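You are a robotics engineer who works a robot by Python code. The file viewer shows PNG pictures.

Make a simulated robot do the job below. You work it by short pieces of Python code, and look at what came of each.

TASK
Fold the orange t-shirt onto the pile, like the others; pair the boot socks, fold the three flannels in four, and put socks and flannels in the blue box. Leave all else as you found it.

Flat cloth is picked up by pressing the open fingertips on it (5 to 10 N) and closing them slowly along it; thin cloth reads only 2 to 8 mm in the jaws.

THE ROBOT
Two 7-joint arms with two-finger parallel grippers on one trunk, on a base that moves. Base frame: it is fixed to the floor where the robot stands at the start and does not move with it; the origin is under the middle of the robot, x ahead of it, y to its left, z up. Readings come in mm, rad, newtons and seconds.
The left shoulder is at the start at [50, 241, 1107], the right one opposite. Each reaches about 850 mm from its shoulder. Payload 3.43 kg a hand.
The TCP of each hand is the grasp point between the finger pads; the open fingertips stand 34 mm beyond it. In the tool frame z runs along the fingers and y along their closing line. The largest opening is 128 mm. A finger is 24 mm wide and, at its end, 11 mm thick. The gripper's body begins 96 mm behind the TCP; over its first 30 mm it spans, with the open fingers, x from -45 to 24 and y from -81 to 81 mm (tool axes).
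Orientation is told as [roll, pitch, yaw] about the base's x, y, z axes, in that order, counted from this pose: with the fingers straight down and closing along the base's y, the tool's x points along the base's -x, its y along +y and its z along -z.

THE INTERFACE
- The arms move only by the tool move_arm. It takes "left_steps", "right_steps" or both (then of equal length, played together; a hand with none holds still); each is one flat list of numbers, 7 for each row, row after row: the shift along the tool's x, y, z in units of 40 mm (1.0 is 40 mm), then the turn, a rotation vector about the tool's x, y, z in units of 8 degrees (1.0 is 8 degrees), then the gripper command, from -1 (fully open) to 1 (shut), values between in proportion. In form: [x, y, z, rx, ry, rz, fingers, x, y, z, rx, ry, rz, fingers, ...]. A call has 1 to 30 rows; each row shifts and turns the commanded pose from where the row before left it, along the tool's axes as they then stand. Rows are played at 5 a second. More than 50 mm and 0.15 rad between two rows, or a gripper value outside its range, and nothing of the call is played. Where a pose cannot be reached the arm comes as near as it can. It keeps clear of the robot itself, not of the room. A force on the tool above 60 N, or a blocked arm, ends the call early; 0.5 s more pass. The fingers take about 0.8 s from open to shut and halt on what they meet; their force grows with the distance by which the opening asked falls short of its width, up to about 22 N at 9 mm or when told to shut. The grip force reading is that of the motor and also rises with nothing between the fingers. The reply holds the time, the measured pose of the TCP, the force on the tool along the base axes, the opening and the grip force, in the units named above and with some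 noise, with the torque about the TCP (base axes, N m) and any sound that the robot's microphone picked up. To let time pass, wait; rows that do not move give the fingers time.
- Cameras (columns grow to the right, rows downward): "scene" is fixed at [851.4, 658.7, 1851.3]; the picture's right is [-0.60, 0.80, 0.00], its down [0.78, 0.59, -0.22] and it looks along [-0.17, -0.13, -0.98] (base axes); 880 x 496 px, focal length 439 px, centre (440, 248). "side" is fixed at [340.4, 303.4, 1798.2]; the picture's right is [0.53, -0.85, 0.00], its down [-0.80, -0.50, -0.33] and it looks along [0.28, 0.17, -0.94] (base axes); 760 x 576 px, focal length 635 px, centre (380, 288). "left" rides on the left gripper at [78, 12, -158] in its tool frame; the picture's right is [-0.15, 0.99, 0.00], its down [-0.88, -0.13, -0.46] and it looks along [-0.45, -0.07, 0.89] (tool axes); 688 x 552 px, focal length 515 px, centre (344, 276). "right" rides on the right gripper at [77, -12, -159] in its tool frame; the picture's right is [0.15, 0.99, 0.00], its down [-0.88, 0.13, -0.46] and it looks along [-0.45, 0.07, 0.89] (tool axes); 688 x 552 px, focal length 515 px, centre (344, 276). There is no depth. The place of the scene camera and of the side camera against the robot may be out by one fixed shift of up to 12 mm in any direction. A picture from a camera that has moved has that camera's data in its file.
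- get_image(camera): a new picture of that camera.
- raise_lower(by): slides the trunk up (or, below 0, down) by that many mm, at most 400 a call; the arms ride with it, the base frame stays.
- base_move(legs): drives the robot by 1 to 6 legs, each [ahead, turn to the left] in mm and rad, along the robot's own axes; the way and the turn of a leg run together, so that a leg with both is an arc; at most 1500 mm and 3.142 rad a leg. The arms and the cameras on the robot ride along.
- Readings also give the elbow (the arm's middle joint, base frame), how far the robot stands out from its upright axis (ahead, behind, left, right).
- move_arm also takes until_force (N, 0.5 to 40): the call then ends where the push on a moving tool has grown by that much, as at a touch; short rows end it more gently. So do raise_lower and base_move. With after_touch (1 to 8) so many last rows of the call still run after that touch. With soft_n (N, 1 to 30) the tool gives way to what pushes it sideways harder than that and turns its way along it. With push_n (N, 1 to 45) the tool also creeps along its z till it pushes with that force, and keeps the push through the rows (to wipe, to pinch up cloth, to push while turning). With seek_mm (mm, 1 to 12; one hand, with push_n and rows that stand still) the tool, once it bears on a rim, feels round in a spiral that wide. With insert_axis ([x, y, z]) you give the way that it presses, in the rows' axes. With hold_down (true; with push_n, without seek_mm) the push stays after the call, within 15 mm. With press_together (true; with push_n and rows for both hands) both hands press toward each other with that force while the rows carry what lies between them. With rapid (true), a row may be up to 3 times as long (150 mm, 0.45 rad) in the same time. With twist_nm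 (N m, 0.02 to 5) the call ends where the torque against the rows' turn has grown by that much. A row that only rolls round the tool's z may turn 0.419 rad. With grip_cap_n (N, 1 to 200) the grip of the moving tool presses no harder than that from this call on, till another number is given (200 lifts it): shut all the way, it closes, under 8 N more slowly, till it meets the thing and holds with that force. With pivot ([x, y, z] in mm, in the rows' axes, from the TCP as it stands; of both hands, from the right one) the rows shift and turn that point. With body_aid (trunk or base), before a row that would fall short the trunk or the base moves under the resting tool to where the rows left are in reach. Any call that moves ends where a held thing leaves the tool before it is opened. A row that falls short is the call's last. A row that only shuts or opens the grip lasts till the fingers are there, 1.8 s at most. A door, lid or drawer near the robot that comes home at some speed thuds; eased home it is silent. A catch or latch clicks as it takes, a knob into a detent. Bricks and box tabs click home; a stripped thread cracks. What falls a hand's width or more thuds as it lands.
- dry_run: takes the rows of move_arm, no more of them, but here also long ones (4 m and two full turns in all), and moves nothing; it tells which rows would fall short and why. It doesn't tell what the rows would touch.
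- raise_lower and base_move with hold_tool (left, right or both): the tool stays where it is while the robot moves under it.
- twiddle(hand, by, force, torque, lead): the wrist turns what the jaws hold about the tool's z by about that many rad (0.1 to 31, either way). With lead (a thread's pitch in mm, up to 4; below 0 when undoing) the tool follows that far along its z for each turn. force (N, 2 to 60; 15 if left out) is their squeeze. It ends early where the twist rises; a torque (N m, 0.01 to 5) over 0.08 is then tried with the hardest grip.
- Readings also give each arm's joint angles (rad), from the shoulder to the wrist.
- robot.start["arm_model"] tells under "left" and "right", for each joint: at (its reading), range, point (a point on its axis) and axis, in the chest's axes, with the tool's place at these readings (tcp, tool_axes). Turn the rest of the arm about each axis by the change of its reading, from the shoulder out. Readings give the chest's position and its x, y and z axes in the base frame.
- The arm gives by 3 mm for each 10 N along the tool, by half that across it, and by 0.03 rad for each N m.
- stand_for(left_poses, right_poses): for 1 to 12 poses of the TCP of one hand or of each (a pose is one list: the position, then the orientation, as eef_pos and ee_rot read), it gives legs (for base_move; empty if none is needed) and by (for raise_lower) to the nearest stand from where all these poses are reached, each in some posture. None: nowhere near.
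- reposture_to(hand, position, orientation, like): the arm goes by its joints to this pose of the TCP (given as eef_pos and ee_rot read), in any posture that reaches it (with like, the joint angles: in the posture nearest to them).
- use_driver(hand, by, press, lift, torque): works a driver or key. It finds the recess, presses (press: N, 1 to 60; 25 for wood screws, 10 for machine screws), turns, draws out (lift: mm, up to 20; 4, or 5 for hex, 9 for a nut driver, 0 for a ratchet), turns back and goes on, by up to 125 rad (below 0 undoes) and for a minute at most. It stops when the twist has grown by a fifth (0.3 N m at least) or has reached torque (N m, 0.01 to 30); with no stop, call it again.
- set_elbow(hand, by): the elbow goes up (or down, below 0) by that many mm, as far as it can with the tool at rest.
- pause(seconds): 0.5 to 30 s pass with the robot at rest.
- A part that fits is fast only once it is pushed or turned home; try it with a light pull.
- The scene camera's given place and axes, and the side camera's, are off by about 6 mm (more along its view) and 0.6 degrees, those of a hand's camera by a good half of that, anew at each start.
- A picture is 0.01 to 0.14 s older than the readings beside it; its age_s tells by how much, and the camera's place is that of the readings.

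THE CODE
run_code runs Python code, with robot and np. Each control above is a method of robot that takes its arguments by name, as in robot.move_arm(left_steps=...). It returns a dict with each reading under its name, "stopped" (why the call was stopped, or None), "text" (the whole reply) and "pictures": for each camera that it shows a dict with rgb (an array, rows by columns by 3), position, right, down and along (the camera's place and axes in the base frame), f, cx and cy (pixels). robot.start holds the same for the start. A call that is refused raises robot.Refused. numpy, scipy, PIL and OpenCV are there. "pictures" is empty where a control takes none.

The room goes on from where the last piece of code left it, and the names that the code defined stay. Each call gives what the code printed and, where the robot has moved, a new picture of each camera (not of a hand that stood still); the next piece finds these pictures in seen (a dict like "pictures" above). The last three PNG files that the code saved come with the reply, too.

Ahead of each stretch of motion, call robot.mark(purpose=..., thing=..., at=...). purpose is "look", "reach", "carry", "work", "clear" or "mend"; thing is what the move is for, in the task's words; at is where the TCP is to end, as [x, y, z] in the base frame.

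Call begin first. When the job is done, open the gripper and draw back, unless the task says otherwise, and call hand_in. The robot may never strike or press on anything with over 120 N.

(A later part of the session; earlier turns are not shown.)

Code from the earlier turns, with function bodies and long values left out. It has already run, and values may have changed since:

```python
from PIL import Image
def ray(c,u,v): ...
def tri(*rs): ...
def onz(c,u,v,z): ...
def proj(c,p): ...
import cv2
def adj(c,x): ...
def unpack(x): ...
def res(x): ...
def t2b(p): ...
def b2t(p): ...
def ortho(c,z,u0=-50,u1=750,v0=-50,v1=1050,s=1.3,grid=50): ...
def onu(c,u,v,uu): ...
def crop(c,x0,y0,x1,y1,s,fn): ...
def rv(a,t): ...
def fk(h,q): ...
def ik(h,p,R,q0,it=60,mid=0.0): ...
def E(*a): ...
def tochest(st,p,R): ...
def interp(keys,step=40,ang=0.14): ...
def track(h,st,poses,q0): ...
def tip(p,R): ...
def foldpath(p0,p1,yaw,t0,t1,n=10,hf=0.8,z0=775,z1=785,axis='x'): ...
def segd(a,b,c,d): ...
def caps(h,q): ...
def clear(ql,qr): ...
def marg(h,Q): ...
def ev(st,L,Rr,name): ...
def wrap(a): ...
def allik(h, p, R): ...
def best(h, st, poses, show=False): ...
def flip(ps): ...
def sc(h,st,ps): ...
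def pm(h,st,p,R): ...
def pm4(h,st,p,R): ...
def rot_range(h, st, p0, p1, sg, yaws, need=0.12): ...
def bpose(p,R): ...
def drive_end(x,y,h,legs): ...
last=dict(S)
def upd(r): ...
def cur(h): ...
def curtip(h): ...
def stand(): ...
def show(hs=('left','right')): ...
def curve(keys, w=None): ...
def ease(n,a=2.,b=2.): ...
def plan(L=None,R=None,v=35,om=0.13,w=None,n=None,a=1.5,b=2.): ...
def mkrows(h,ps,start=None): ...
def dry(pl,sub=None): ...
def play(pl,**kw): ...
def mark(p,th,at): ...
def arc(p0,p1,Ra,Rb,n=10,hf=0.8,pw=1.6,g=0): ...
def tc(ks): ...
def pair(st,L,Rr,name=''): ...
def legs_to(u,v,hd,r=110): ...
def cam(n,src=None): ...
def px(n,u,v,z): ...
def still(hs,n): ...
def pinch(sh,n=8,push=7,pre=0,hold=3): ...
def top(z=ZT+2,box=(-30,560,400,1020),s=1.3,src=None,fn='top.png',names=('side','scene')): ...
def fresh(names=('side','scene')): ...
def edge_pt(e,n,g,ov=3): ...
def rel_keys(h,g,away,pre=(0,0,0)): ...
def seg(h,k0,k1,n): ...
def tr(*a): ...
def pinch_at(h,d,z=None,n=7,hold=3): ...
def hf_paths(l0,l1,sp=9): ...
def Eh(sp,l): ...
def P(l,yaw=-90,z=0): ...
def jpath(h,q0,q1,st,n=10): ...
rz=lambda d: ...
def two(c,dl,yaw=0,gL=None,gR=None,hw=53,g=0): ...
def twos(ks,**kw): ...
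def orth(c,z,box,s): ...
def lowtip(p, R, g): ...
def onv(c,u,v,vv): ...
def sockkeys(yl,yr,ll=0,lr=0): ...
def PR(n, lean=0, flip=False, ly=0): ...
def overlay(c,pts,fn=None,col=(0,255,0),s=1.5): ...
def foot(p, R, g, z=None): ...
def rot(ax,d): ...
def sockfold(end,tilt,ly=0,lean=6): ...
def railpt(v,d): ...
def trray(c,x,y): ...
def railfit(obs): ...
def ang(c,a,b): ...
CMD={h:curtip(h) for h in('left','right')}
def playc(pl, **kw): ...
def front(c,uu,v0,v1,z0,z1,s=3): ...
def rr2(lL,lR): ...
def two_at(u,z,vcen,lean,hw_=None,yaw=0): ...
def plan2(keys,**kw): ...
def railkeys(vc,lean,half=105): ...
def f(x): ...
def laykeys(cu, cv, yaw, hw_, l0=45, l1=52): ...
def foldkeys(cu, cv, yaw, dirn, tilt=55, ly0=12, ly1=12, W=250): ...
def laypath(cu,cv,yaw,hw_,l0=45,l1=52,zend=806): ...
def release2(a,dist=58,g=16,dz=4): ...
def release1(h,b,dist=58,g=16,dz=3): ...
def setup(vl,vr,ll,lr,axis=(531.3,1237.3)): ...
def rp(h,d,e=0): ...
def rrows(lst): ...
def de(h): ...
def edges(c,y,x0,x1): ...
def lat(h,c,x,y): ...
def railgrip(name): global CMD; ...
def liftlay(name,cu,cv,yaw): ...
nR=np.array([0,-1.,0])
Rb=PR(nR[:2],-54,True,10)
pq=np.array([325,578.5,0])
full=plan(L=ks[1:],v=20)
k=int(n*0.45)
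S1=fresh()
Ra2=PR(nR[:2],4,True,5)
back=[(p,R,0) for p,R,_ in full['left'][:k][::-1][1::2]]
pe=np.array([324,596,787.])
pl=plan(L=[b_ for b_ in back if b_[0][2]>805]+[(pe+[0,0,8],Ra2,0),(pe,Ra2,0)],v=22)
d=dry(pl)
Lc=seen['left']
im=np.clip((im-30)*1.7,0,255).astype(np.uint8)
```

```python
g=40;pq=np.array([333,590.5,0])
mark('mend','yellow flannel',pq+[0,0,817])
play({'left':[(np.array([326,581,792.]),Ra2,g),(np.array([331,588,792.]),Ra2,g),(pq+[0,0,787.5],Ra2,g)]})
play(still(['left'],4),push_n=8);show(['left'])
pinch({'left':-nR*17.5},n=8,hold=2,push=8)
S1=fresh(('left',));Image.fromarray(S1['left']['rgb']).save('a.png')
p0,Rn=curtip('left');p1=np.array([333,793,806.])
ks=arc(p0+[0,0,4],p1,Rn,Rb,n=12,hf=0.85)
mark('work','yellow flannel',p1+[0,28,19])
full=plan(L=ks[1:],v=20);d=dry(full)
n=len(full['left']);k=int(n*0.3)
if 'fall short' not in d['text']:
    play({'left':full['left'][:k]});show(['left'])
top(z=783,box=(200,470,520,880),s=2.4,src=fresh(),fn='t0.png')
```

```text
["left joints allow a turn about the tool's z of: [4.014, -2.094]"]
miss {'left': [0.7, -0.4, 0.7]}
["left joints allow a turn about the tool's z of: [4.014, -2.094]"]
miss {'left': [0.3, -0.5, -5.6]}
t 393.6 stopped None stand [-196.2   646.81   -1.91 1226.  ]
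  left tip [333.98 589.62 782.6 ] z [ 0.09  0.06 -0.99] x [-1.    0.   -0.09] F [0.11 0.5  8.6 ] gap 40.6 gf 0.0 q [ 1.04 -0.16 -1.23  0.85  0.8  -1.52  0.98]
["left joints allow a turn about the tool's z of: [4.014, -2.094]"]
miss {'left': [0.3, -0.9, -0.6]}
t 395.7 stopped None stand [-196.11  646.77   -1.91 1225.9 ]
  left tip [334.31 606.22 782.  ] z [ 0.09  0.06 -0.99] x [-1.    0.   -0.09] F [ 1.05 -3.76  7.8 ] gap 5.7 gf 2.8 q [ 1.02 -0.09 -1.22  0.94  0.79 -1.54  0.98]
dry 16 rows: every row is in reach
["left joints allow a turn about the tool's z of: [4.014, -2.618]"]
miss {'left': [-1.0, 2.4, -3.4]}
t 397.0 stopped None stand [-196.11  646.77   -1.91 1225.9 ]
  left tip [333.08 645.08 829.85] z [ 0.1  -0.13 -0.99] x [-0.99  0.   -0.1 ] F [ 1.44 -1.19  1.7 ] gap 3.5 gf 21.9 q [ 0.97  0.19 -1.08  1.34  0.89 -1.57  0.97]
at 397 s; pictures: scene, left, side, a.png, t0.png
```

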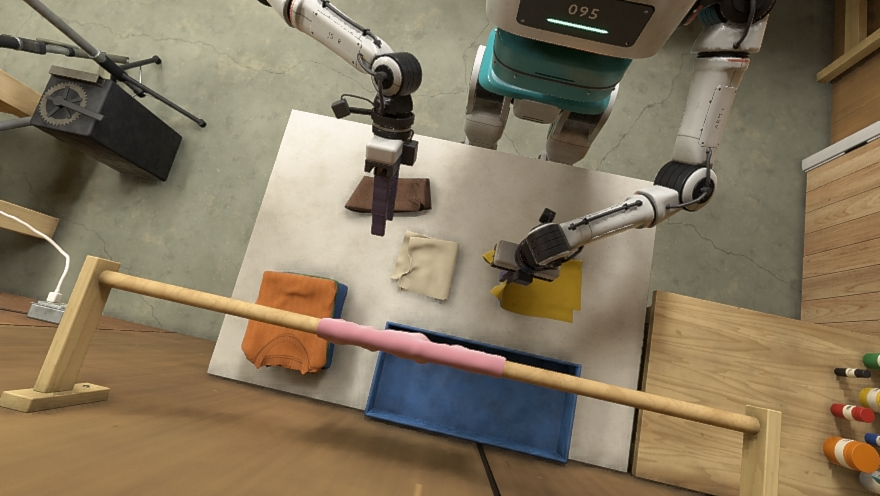

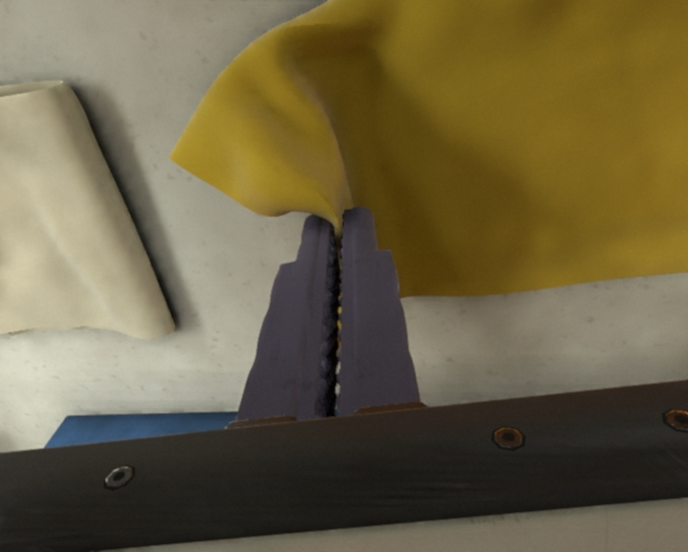

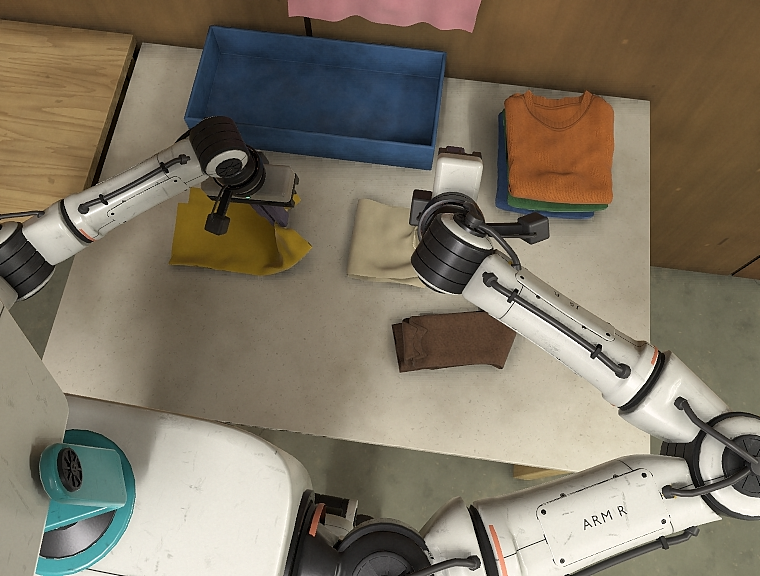

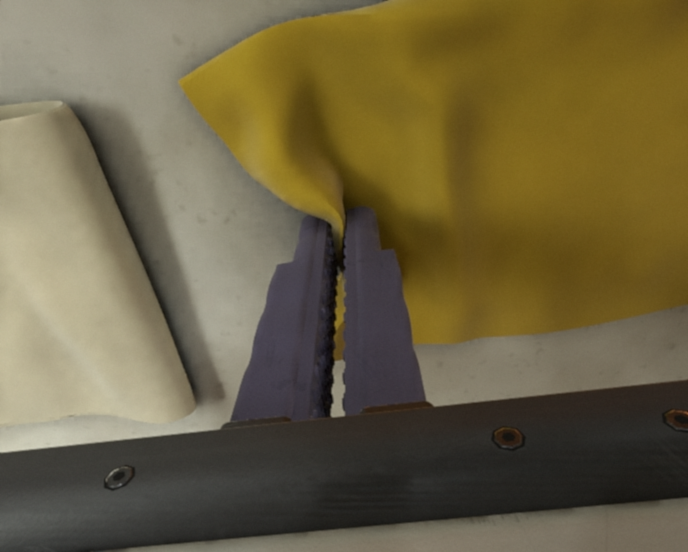

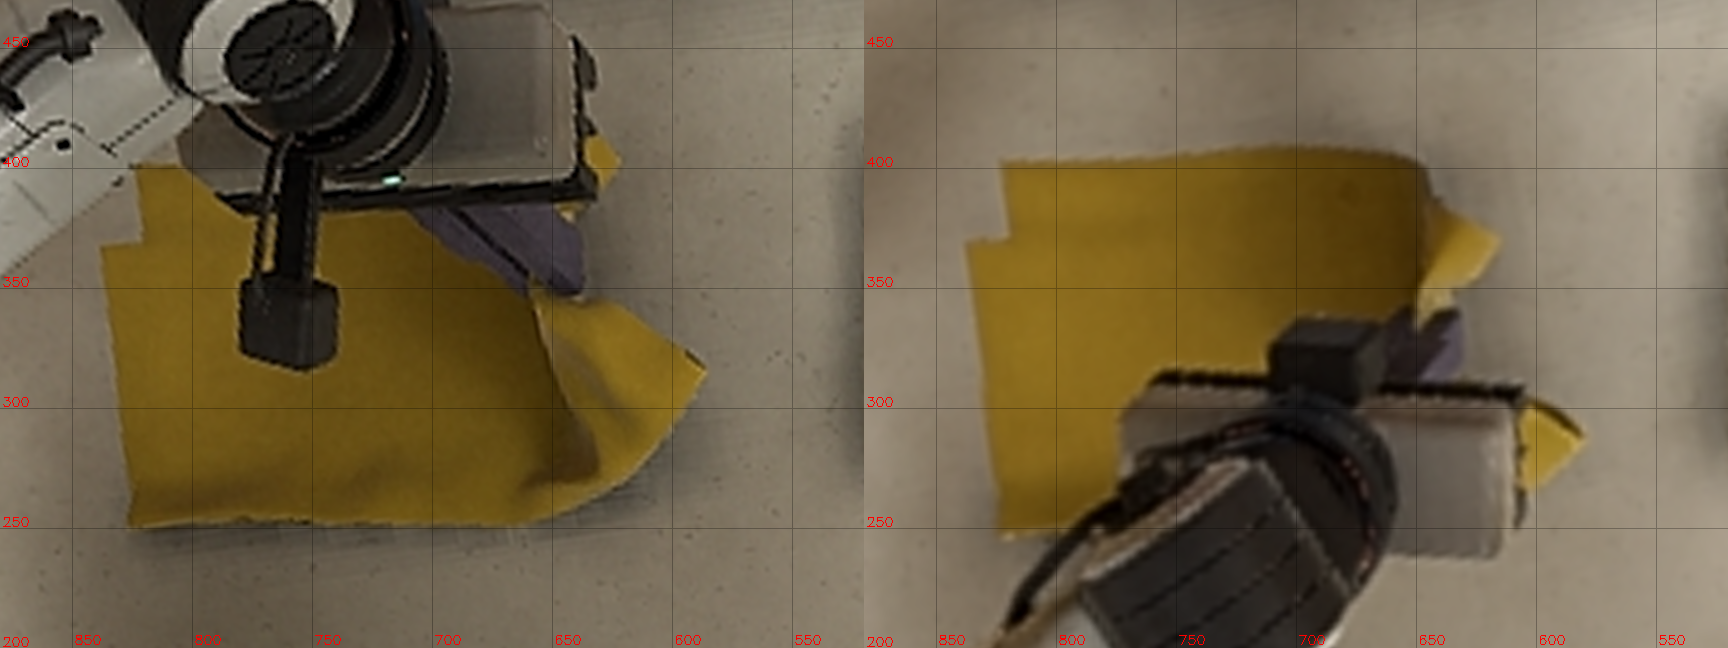

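```python
m=len(full['left'])-k
rest=[(p+[0,4*(i+1)/m,8*np.sin(np.pi*min(1,(i+1.5)/m))],R,g_) for i,(p,R,g_) in enumerate(full['left'][k:])]
play({'left':rest});show(['left'])
top(z=788,box=(200,450,640,900),s=3.2,src=fresh(),fn='t0.png')
```

```text
["left joints allow a turn about the tool's z of: [2.793, -3.142]"]
miss {'left': [1.2, -0.9, -0.7]}
t 400.0 stopped None stand [-196.11  646.77   -1.91 1225.9 ]
  left tip [334.19 796.07 805.33] z [ 0.1  -0.81 -0.58] x [-0.98  0.01 -0.18] F [ 5.75 -2.58  2.7 ] gap 3.4 gf 21.8 q [ 0.52  0.62 -0.53  1.18  1.72 -1.25 -0.13]
at 400 s; pictures: scene, left, side, t0.png
```

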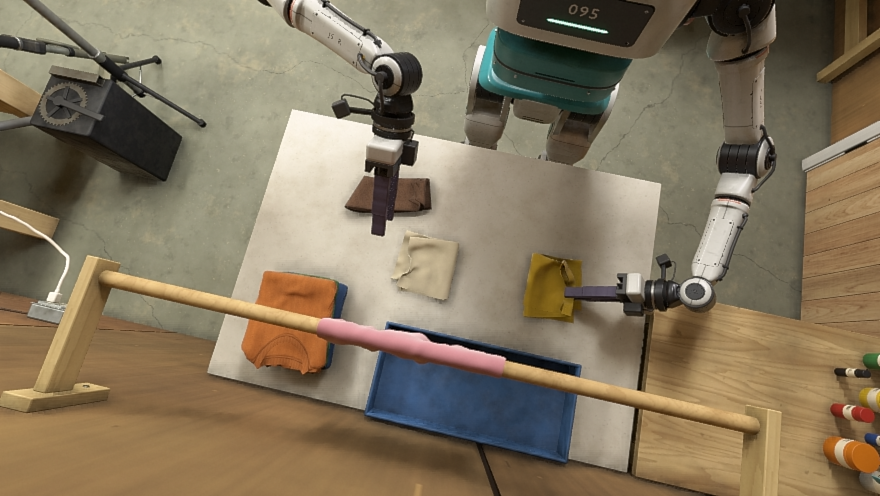

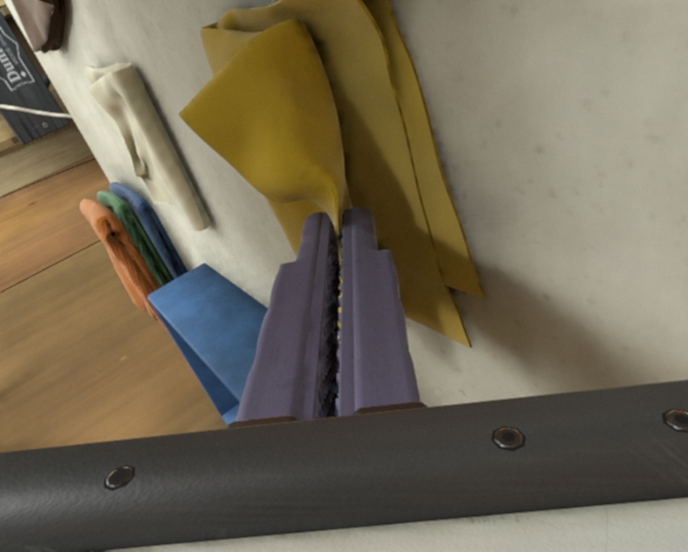

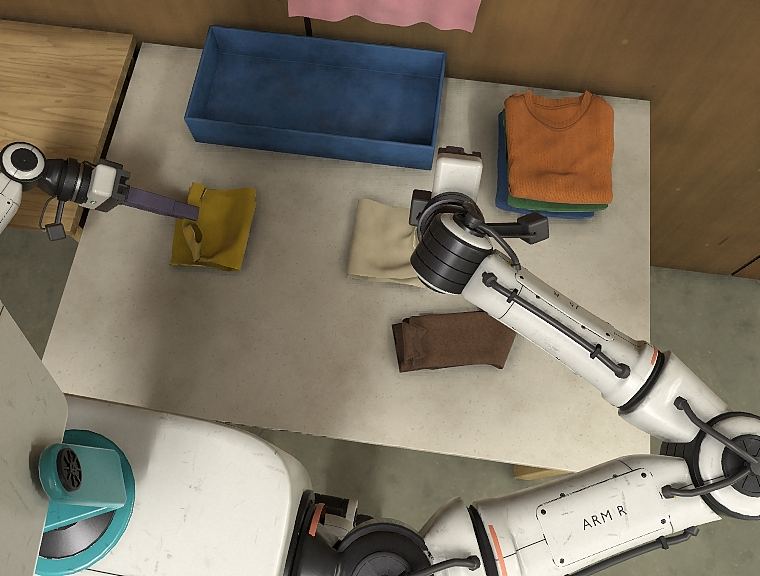

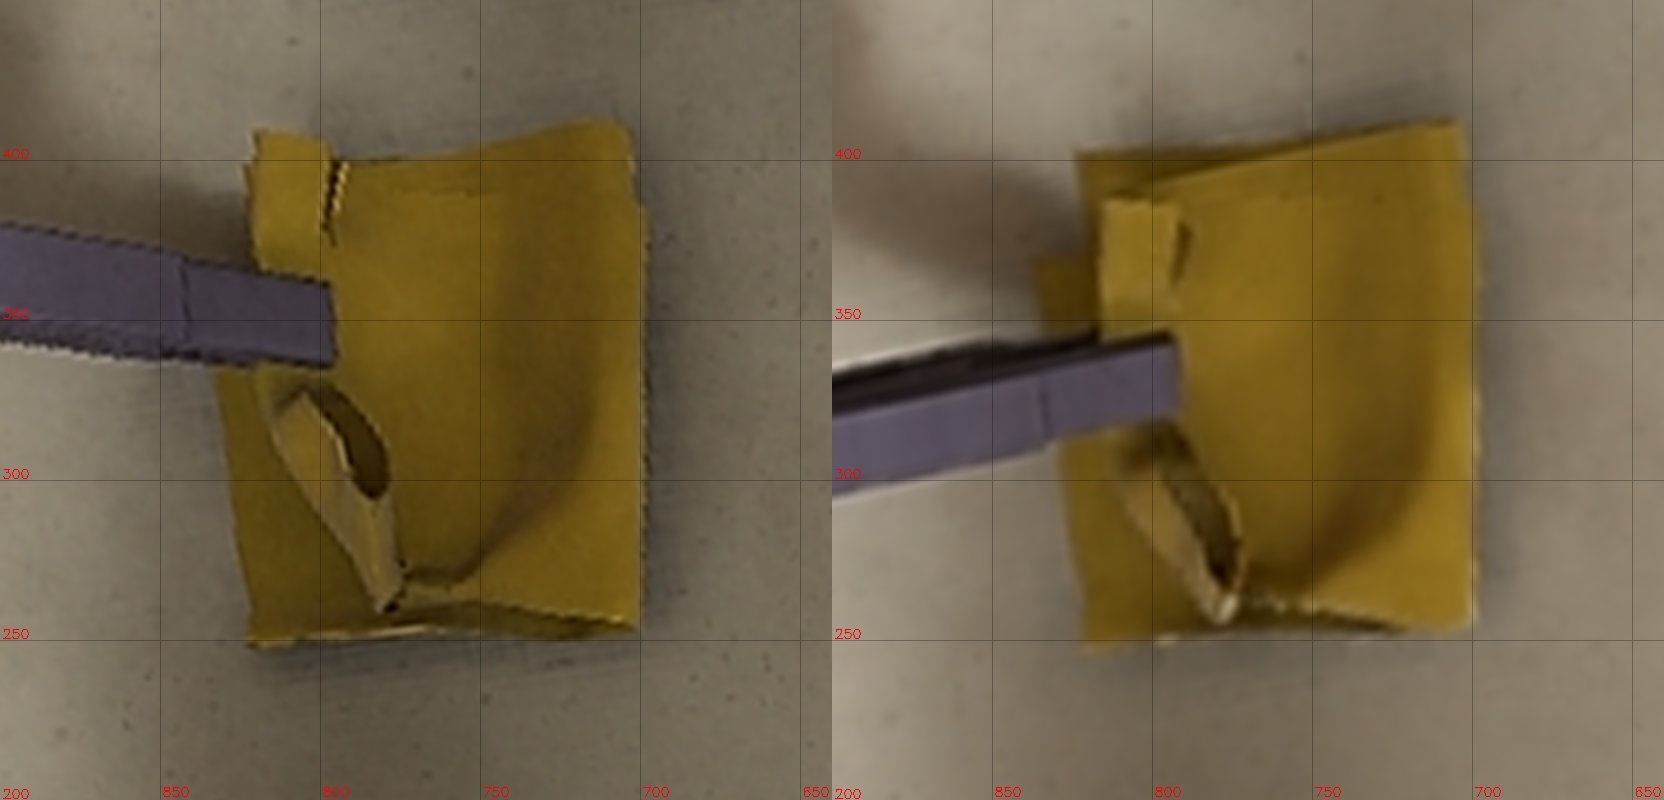

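```python
Lc=seen['left']
for uu in(255,265,275,285,295): print(uu,'corner',onu(Lc,180,113,uu).round(),'kink',onu(Lc,297,20,uu).round())
S1=fresh();crop(S1['side'],155,170,275,285,8,'a.png');crop(S1['scene'],510,240,610,335,9,'b.png')
print([px('scene',x,y,830).round() for x,y in((656,291),(803,322),(636,470))])
```

```text
255 corner [255. 876. 869.] kink [255. 820. 810.]
265 corner [265. 817. 852.] kink [265. 721. 751.]
275 corner [275. 758. 834.] kink [275. 622. 692.]
285 corner [285. 700. 817.] kink [285. 524. 632.]
295 corner [295. 641. 799.] kink [295. 425. 573.]
[array([293., 988., 830.]), array([ 291., 1324.,  830.]), array([686., 989., 830.])]
at 400 s; pictures: a.png, b.png
```

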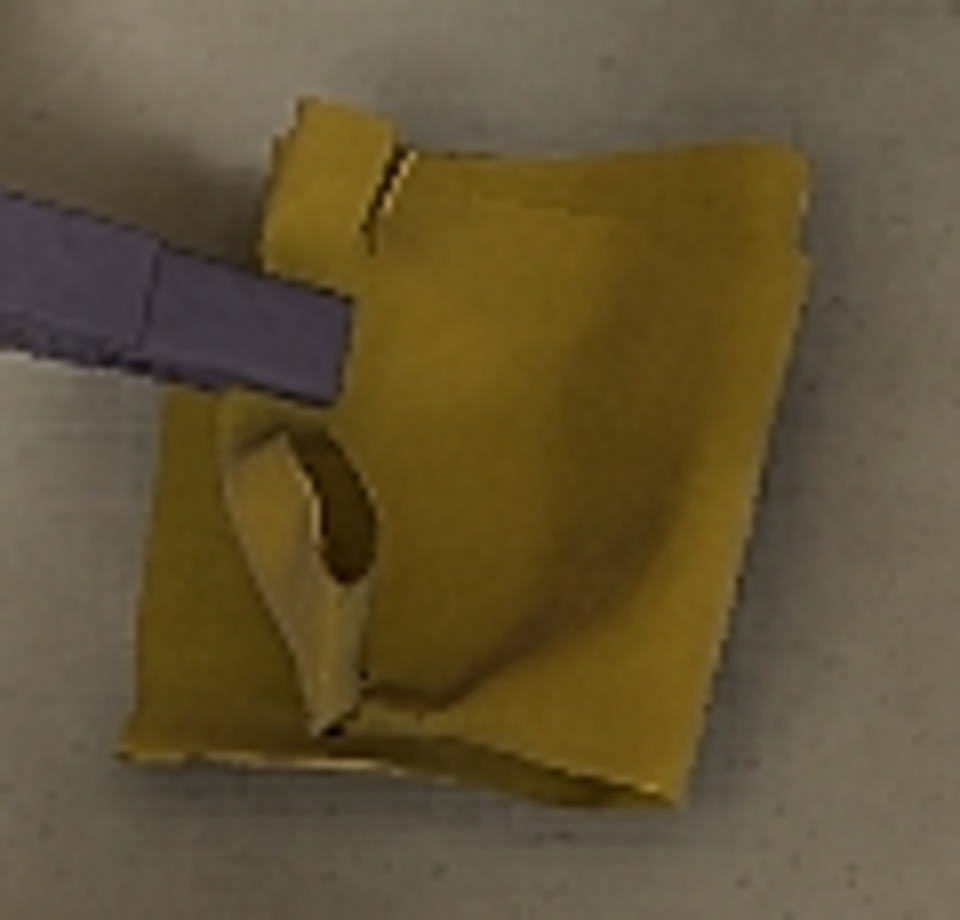

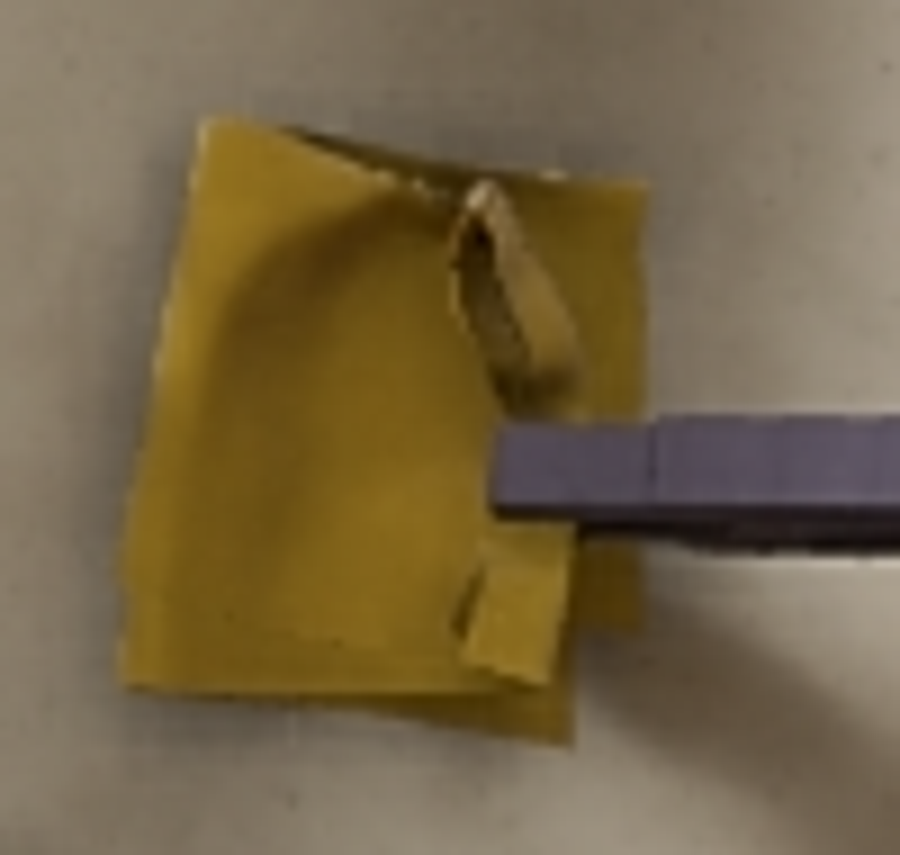

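```python
p,R=curtip('left');Rc=PR(nR[:2],-72,True,10)
q=np.array([333,795,824.])
pl=plan(L=[(q,Rc,0)],om=.1)
d=dry(pl)
if 'fall short' not in d['text']:
    play(pl);show(['left']);S1=fresh(('left',));Image.fromarray(S1['left']['rgb']).save('a.png')
    pl=release1('left',[0,1,0],66,g=17,dz=2);mark('clear','yellow flannel',pl['left'][-1][0]+[0,32,10])
    d=dry(pl)
    if 'fall short' not in d['text']: play(pl);show(['left'])
top(z=788,box=(200,450,640,900),s=3.2,src=fresh(),fn='t0.png')
```

```text
dry 5 rows: every row is in reach
["left joints allow a turn about the tool's z of: [2.443, -3.491]"]
miss {'left': [0.2, 0.6, -0.0]}
t 401.4 stopped None stand [-196.11  646.77   -1.91 1225.9 ]
  left tip [333.2  795.62 823.99] z [ 0.06 -0.95 -0.3 ] x [-0.98 -0.   -0.17] F [ 5.03 -1.49  4.2 ] gap 3.4 gf 22.2 q [ 0.57  0.5  -0.41  0.79  1.94 -1.49 -0.46]
dry 9 rows: every row is in reach
["left joints allow a turn about the tool's z of: [2.443, -3.665]"]
miss {'left': [-0.5, -0.2, 0.5]}
t 404.2 stopped None stand [-196.11  646.77   -1.91 1225.9 ]
  left tip [332.75 861.37 828.52] z [ 0.06 -0.95 -0.3 ] x [-0.98 -0.   -0.17] F [ 4.72 -0.47  2.8 ] gap 17.4 gf 0.0 q [ 0.68  0.55 -0.4   0.55  1.93 -1.64 -0.58]
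at 404 s; pictures: scene, left, side, a.png, t0.png
```

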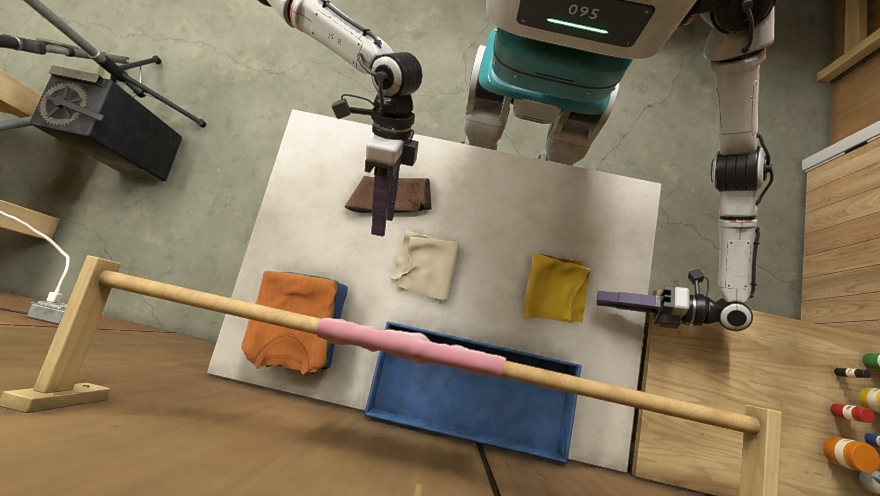

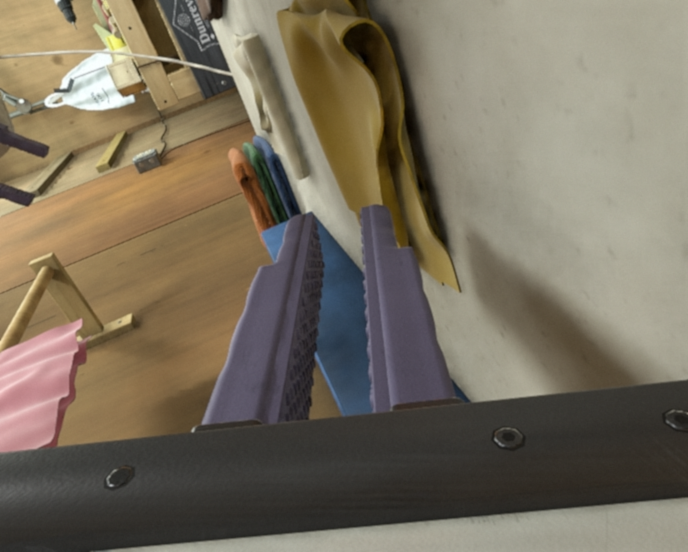

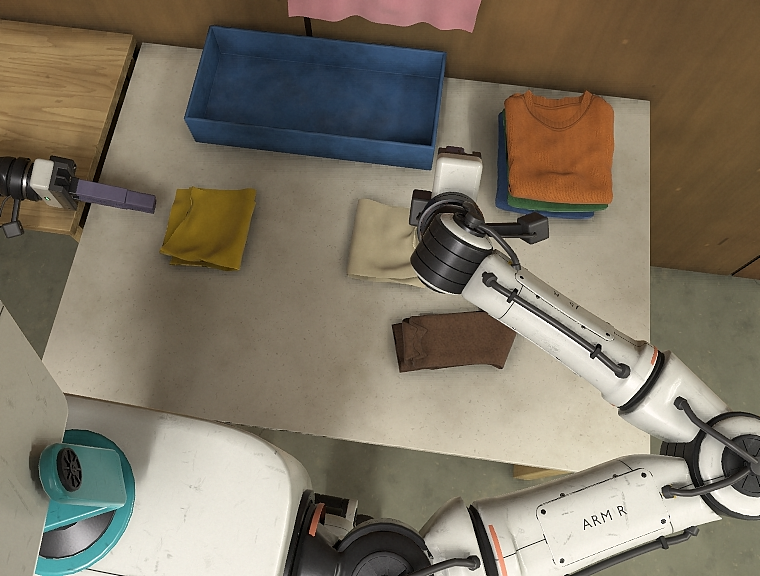

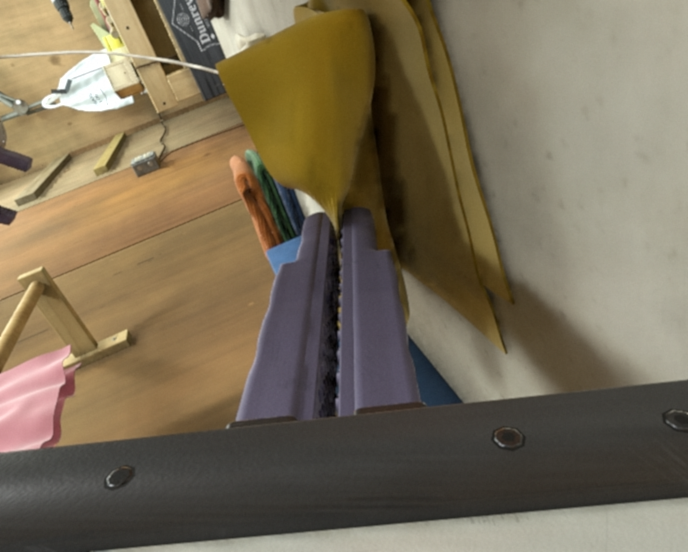

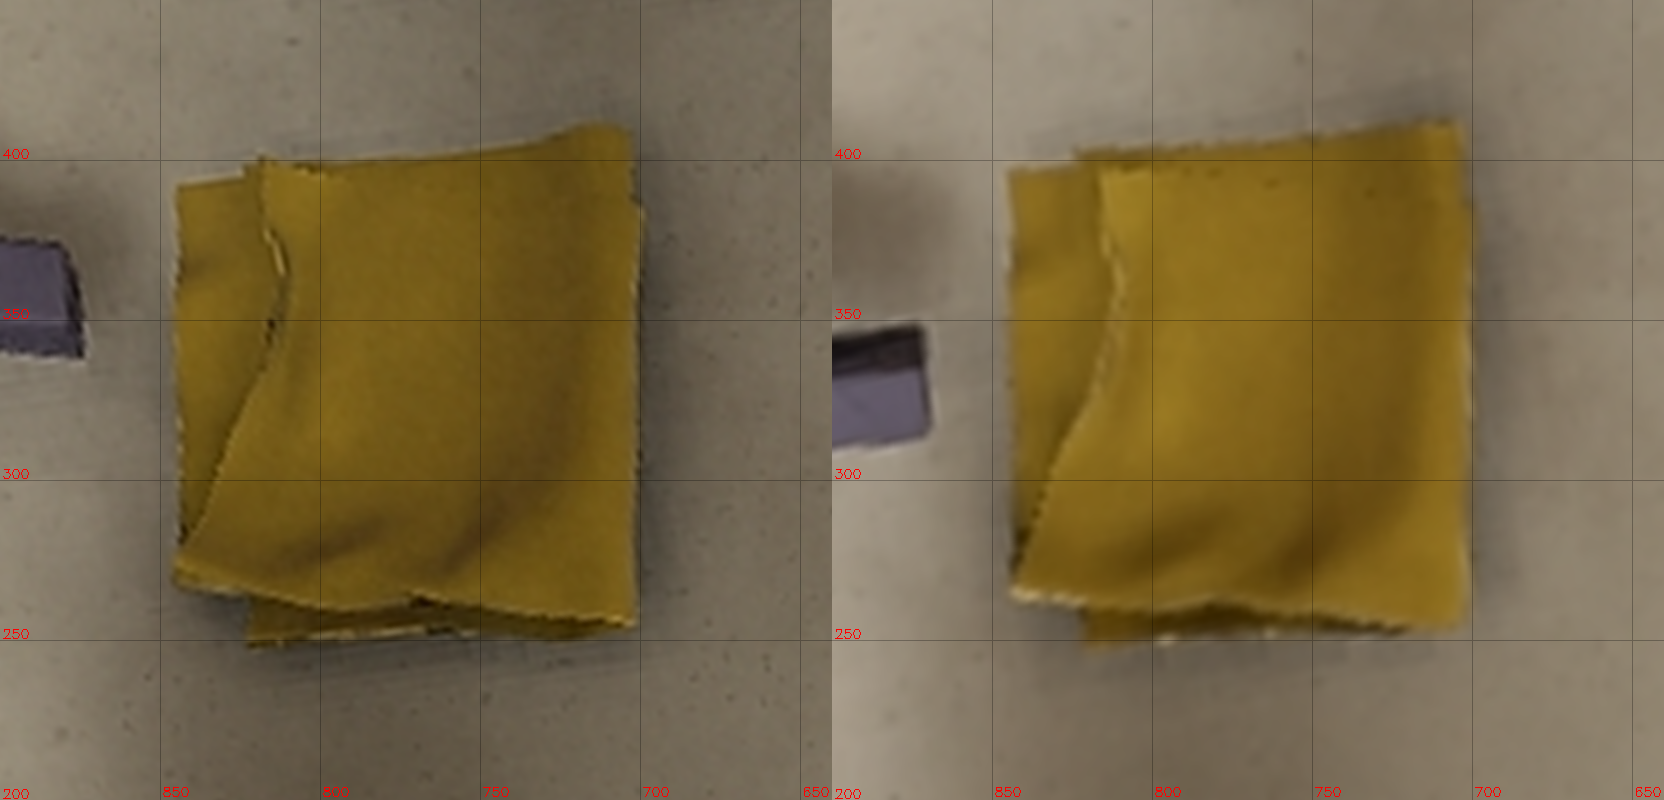

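```python
def RB(t,ly): return E('y',-ly,'x',t)
def boxkeys(u,vh,sg,ly,zf,Lh=112,t1=12):
    # hem lands at vh; sweep toward sg*v; zf: height of what it is laid on
    T=lambda t:-sg*t
    return [(np.array([u-8,vh+sg*14,max(1000,zf+Lh+50)]),RB(T(3),ly),0),(np.array([u,vh+sg*10,zf+Lh+14]),RB(T(3),ly),0),
            (np.array([u,vh+sg*38,zf+Lh-18]),RB(T(6),ly),0),(np.array([u,vh+sg*78,zf+58]),RB(T(9),ly),0),(np.array([u,vh+sg*(Lh-2),zf+30]),RB(T(t1),ly),0)]
st=stand()
for ly in(32,36,40,44):
    ks=[(np.array([340,716,790.]),RB(5,ly)),(np.array([360,780,950.]),RB(3,ly))]+[k[:2] for k in boxkeys(596,815,-1,ly,785)]+[(np.array([596,655,818.]),RB(12,ly))]
    print(ly,sc('left',st,interp(tc(ks))))
Image.fromarray(np.hstack([ortho(cam(n,fresh()),z,470,730,370,870,s=1.8) for n,z in(('side',785),('scene',785))])).save('a.png')
```

```text
32 [-9, -9, -9, -9]
36 [-9, -9, -9, -9]
40 [-9, -9, -9, -9]
44 [-9, -9, -9, -9]
at 404 s; pictures: a.png
```

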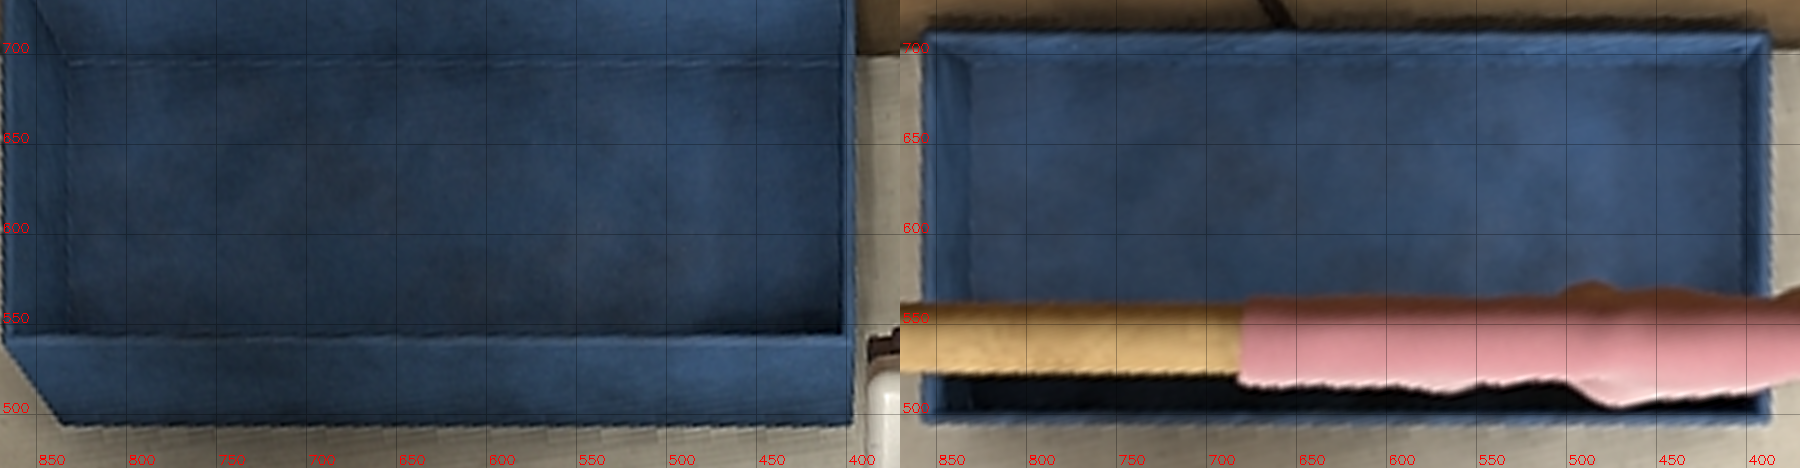

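```python
for zc in(1226,1150,1100,1050,1000):
    s=(st[0],st[1],st[2],zc);out=[]
    for ly in(34,38,42,46):
        a=[(np.array([340,716,790.]),RB(5,ly)),(np.array([360,780,950.]),RB(3,ly))]
        k1=a+[k[:2] for k in boxkeys(592,818,-1,ly,785,t1=10)]+[(np.array([592,665,818.]),RB(8,ly))]
        k2=a+[k[:2] for k in boxkeys(592,650,1,ly,785,t1=10)]+[(np.array([592,795,818.]),RB(-10,ly))]
        out.append((ly,sc('left',s,interp(tc(k1)))[0],sc('left',s,interp(tc(k2)))[0]))
    print(zc,out)
```

```text
1226 [(34, -9, -9), (38, -9, -9), (42, -9, 0.31), (46, -9, 0.38)]
1150 [(34, -9, -9), (38, -9, 0.29), (42, -9, 0.38), (46, 0.18, 0.37)]
1100 [(34, -9, -9), (38, -9, 0.29), (42, 0.16, 0.39), (46, 0.28, 0.37)]
1050 [(34, -9, -9), (38, -9, -9), (42, 0.23, 0.33), (46, 0.32, 0.39)]
1000 [(34, -9, -9), (38, -9, -9), (42, 0.23, -9), (46, 0.33, 0.34)]
at 404 s; pictures: none, as the robot has not moved
```

```python
for ly in(42,45):
    print(ly,'cream left',sc('left',st,interp(tc([(np.array([355,505,790.]),RB(-5,ly)),(np.array([350,520,900.]),RB(0,ly)),(np.array([450,620,1020.]),RB(-3,ly))]+[k[:2] for k in boxkeys(592,660,1,ly,815,t1=10)]))))
    print(ly,'yellow left',sc('left',st,interp(tc([(np.array([340,716,790.]),RB(5,ly)),(np.array([360,750,950.]),RB(3,ly))]+[k[:2] for k in boxkeys(592,660,1,ly,785,t1=12)]+[(np.array([592,800,818.]),RB(-10,ly))]))))
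for ly in(25,32,40,45):
    print(ly,'socks right',sc('right',st,interp(tc([(np.array([200,245,790.]),RB(5,ly)),(np.array([220,340,1000.]),RB(3,ly))]))),sc('right',st,interp(tc([k[:2] for k in boxkeys(610,635,-1,ly,785,Lh=175,t1=12)]))),sc('right',st,interp(tc([k[:2] for k in boxkeys(610,420,1,ly,785,Lh=175,t1=0)]))))
pl_,Rl_=curtip('left');ly=44;g=34
Ry_=RB(5,ly);pq=np.array([339,702.5+g/2-4,0])
pl=plan(L=[(pl_+[0,-20,45],PR(nR[:2],-58,True,16),24),(pq+[-8,25,860],RB(-5,ly-4),g),(pq+[0,0,825],Ry_,g)],v=40,om=.14);d=dry(pl)
QL,eL=track('left',stand(),tc(pl['left']),last['left_joint angles']);print([round(clear(a,last['right_joint angles'])) for a in QL])
```

```text
42 cream left [0.25, 0.21, 0.25, 0.21]
42 yellow left [0.36, 0.24, 0.36, 0.24]
45 cream left [0.24, 0.18, 0.24, 0.18]
45 yellow left [0.4, 0.2, 0.4, 0.2]
25 socks right [0.16, 0.16, 0.16, 0.16] [-9, -9, -9, -9] [-9, -9, -9, -9]
32 socks right [0.06, 0.06, 0.06, 0.06] [-9, -9, -9, -9] [-9, -9, -9, -9]
40 socks right [-0.04, -0.04, -0.04, -0.04] [-9, -9, -9, -9] [-9, -9, -9, -9]
45 socks right [-0.09, -0.09, -0.09, -0.09] [-9, -9, -9, -9] [-9, -9, -9, -9]
dry 13 rows: every row is in reach
[372, 372, 372, 372, 372, 372, 370, 339, 309, 280, 256, 247, 245]
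at 404 s; pictures: scene, side
```

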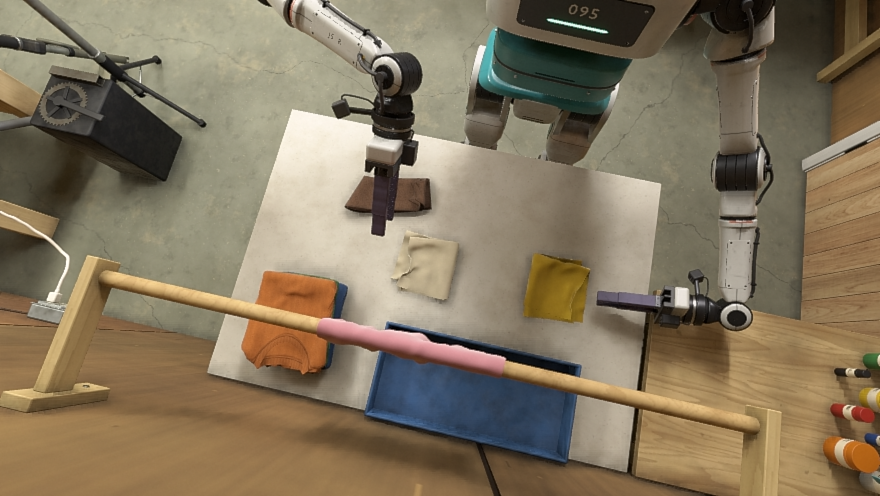

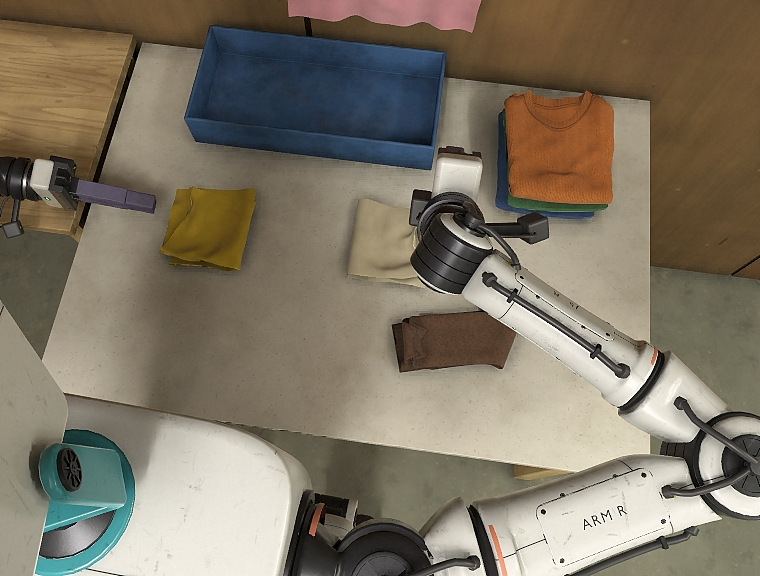

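```python
mark('reach','yellow flannel',pq+[-24,0,814])
play(pl);show(['left'])
S1=fresh(('left',));overlay(S1['left'],foot(pq+[0,0,789],Ry_,g),fn='o.png',s=1.5)
```

```text
["left joints allow a turn about the tool's z of: [5.411, -1.745]"]
miss {'left': [1.3, 1.1, -0.7]}
t 407.8 stopped None stand [-196.11  646.77   -1.91 1225.7 ]
  left tip [340.29 716.57 824.32] z [ 0.7   0.06 -0.71] x [-0.72  0.06 -0.69] F [ 2.68  1.1  -1.  ] gap 32.3 gf 0.0 q [ 0.52  0.34 -1.07  1.84 -0.1  -1.51  1.08]
at 408 s; pictures: scene, left, side, o.png
```

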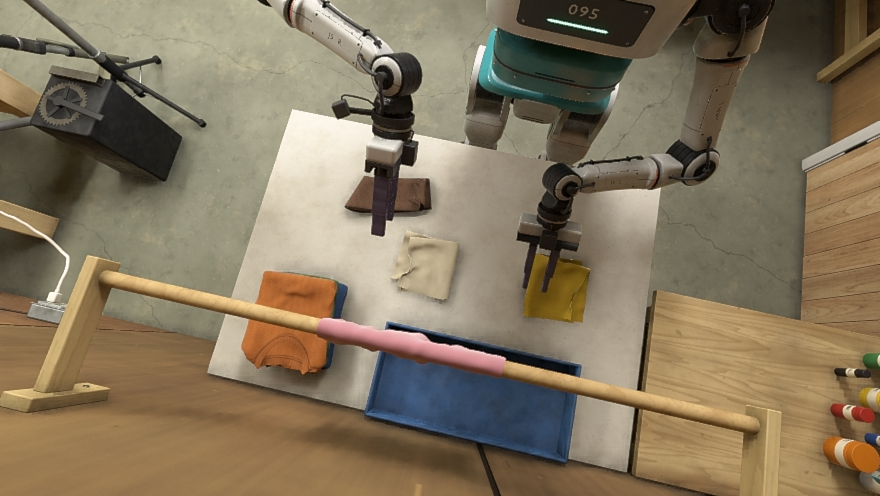

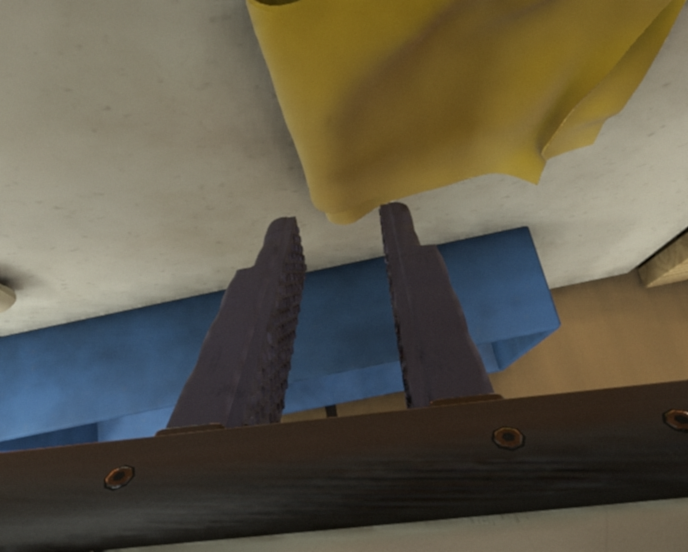

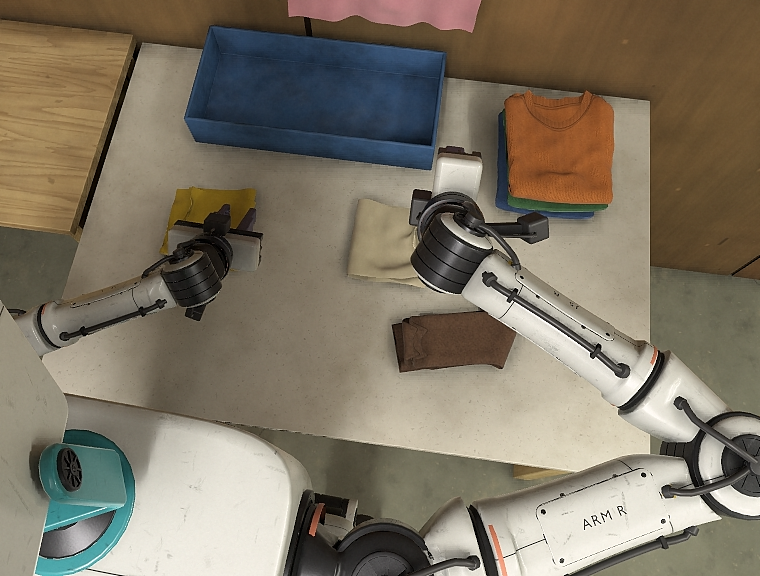

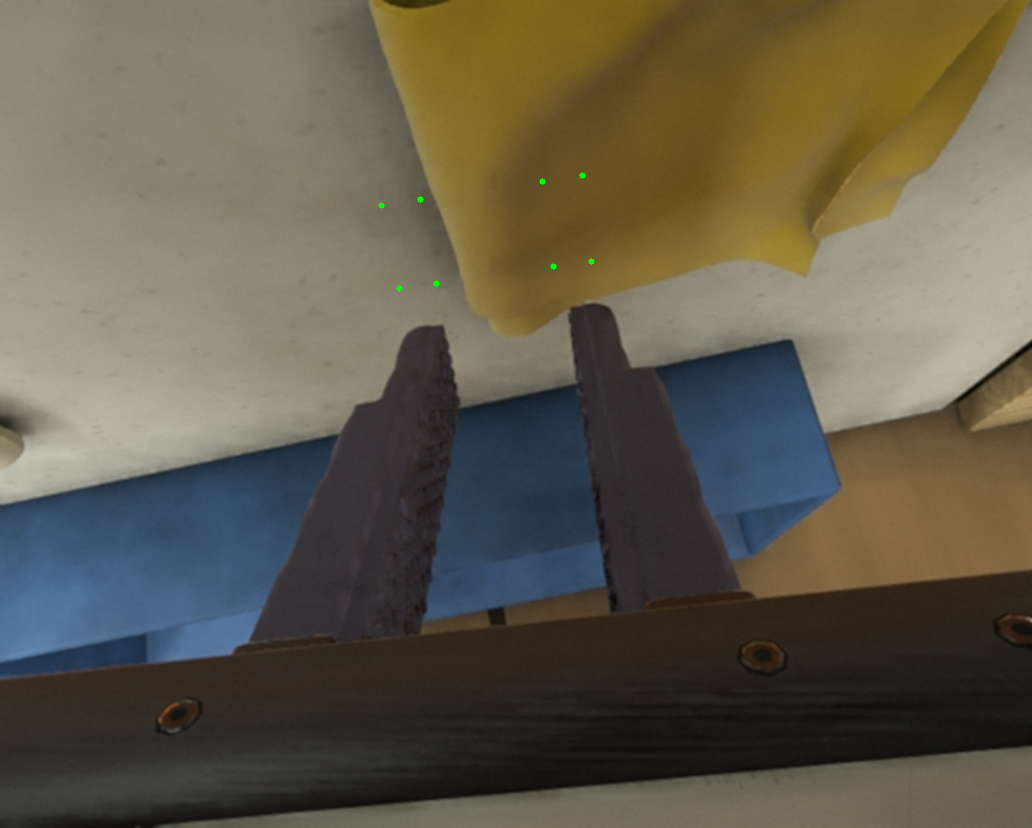

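```python
def leanpinch(h,pq,R,g,n_in,z0=795,shift=None,rows=8):
    # vertical touch, then close at that height with the inner finger at rest
    global CMD
    play(plan(**{h[0].upper():[(pq+[0,0,z0],R,g)]},v=14))
    p,_=curtip(h)
    r=play({h:[(np.array([pq[0],pq[1],z]),R,g) for z in np.arange(z0-2,z0-13,-2.)]},until_force=5);show([h])
    p,_=curtip(h);sh=np.array(n_in,float)*(shift if shift is not None else g/2-4)
    pl={h:[(p+sh*s+[0,0,-1.5-1.0*s],R,g*(1-s)) for s in np.arange(1,rows+1)/rows]+[(p+sh+[0,0,-2.5],R,0)]*2}
    play(pl);show([h])
g=38;pq=np.array([339,717,0.])
leanpinch('left',pq,Ry_,g,[0,1,0],z0=796)
```

```text
["left joints allow a turn about the tool's z of: [5.411, -1.745]"]
miss {'left': [-0.9, -0.1, -0.1]}
STOPPED stopped in row 6 (left hand): the force on the tool changed by as much as was asked; the commanded pose now lies on the row's line, as far along as the tool got
["left joints allow a turn about the tool's z of: [5.411, -1.745]", "stopped in row 6 (left hand): the force on the tool changed by as much as was asked; the commanded pose now lies on the row's line, as far along as the tool got"]
miss {'left': [0.4, -0.1, 5.9]}
t 410.7 stopped stopped in row 6 (left hand): the force on the tool changed by as much as was asked; the commanded pose now lies on the row's line, as far along as the tool got stand [-196.11  646.77   -1.91 1226.  ]
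  left tip [339.44 716.94 789.9 ] z [ 0.69  0.06 -0.72] x [-0.72  0.06 -0.69] F [ 3.25 -0.58 -0.1 ] gap 37.2 gf 0.0 q [ 0.49  0.34 -1.1   1.76 -0.13 -1.41  1.12]
["left joints allow a turn about the tool's z of: [5.236, -1.745]"]
miss {'left': [0.5, -1.5, 3.3]}
t 412.8 stopped None stand [-196.11  646.77   -1.91 1226.1 ]
  left tip [339.92 730.48 790.74] z [ 0.7   0.06 -0.71] x [-0.71  0.06 -0.7 ] F [ 3.08 -1.93  4.8 ] gap 9.0 gf 21.1 q [ 0.48  0.38 -1.09  1.79 -0.13 -1.4   1.12]
at 413 s; pictures: scene, left, side
```

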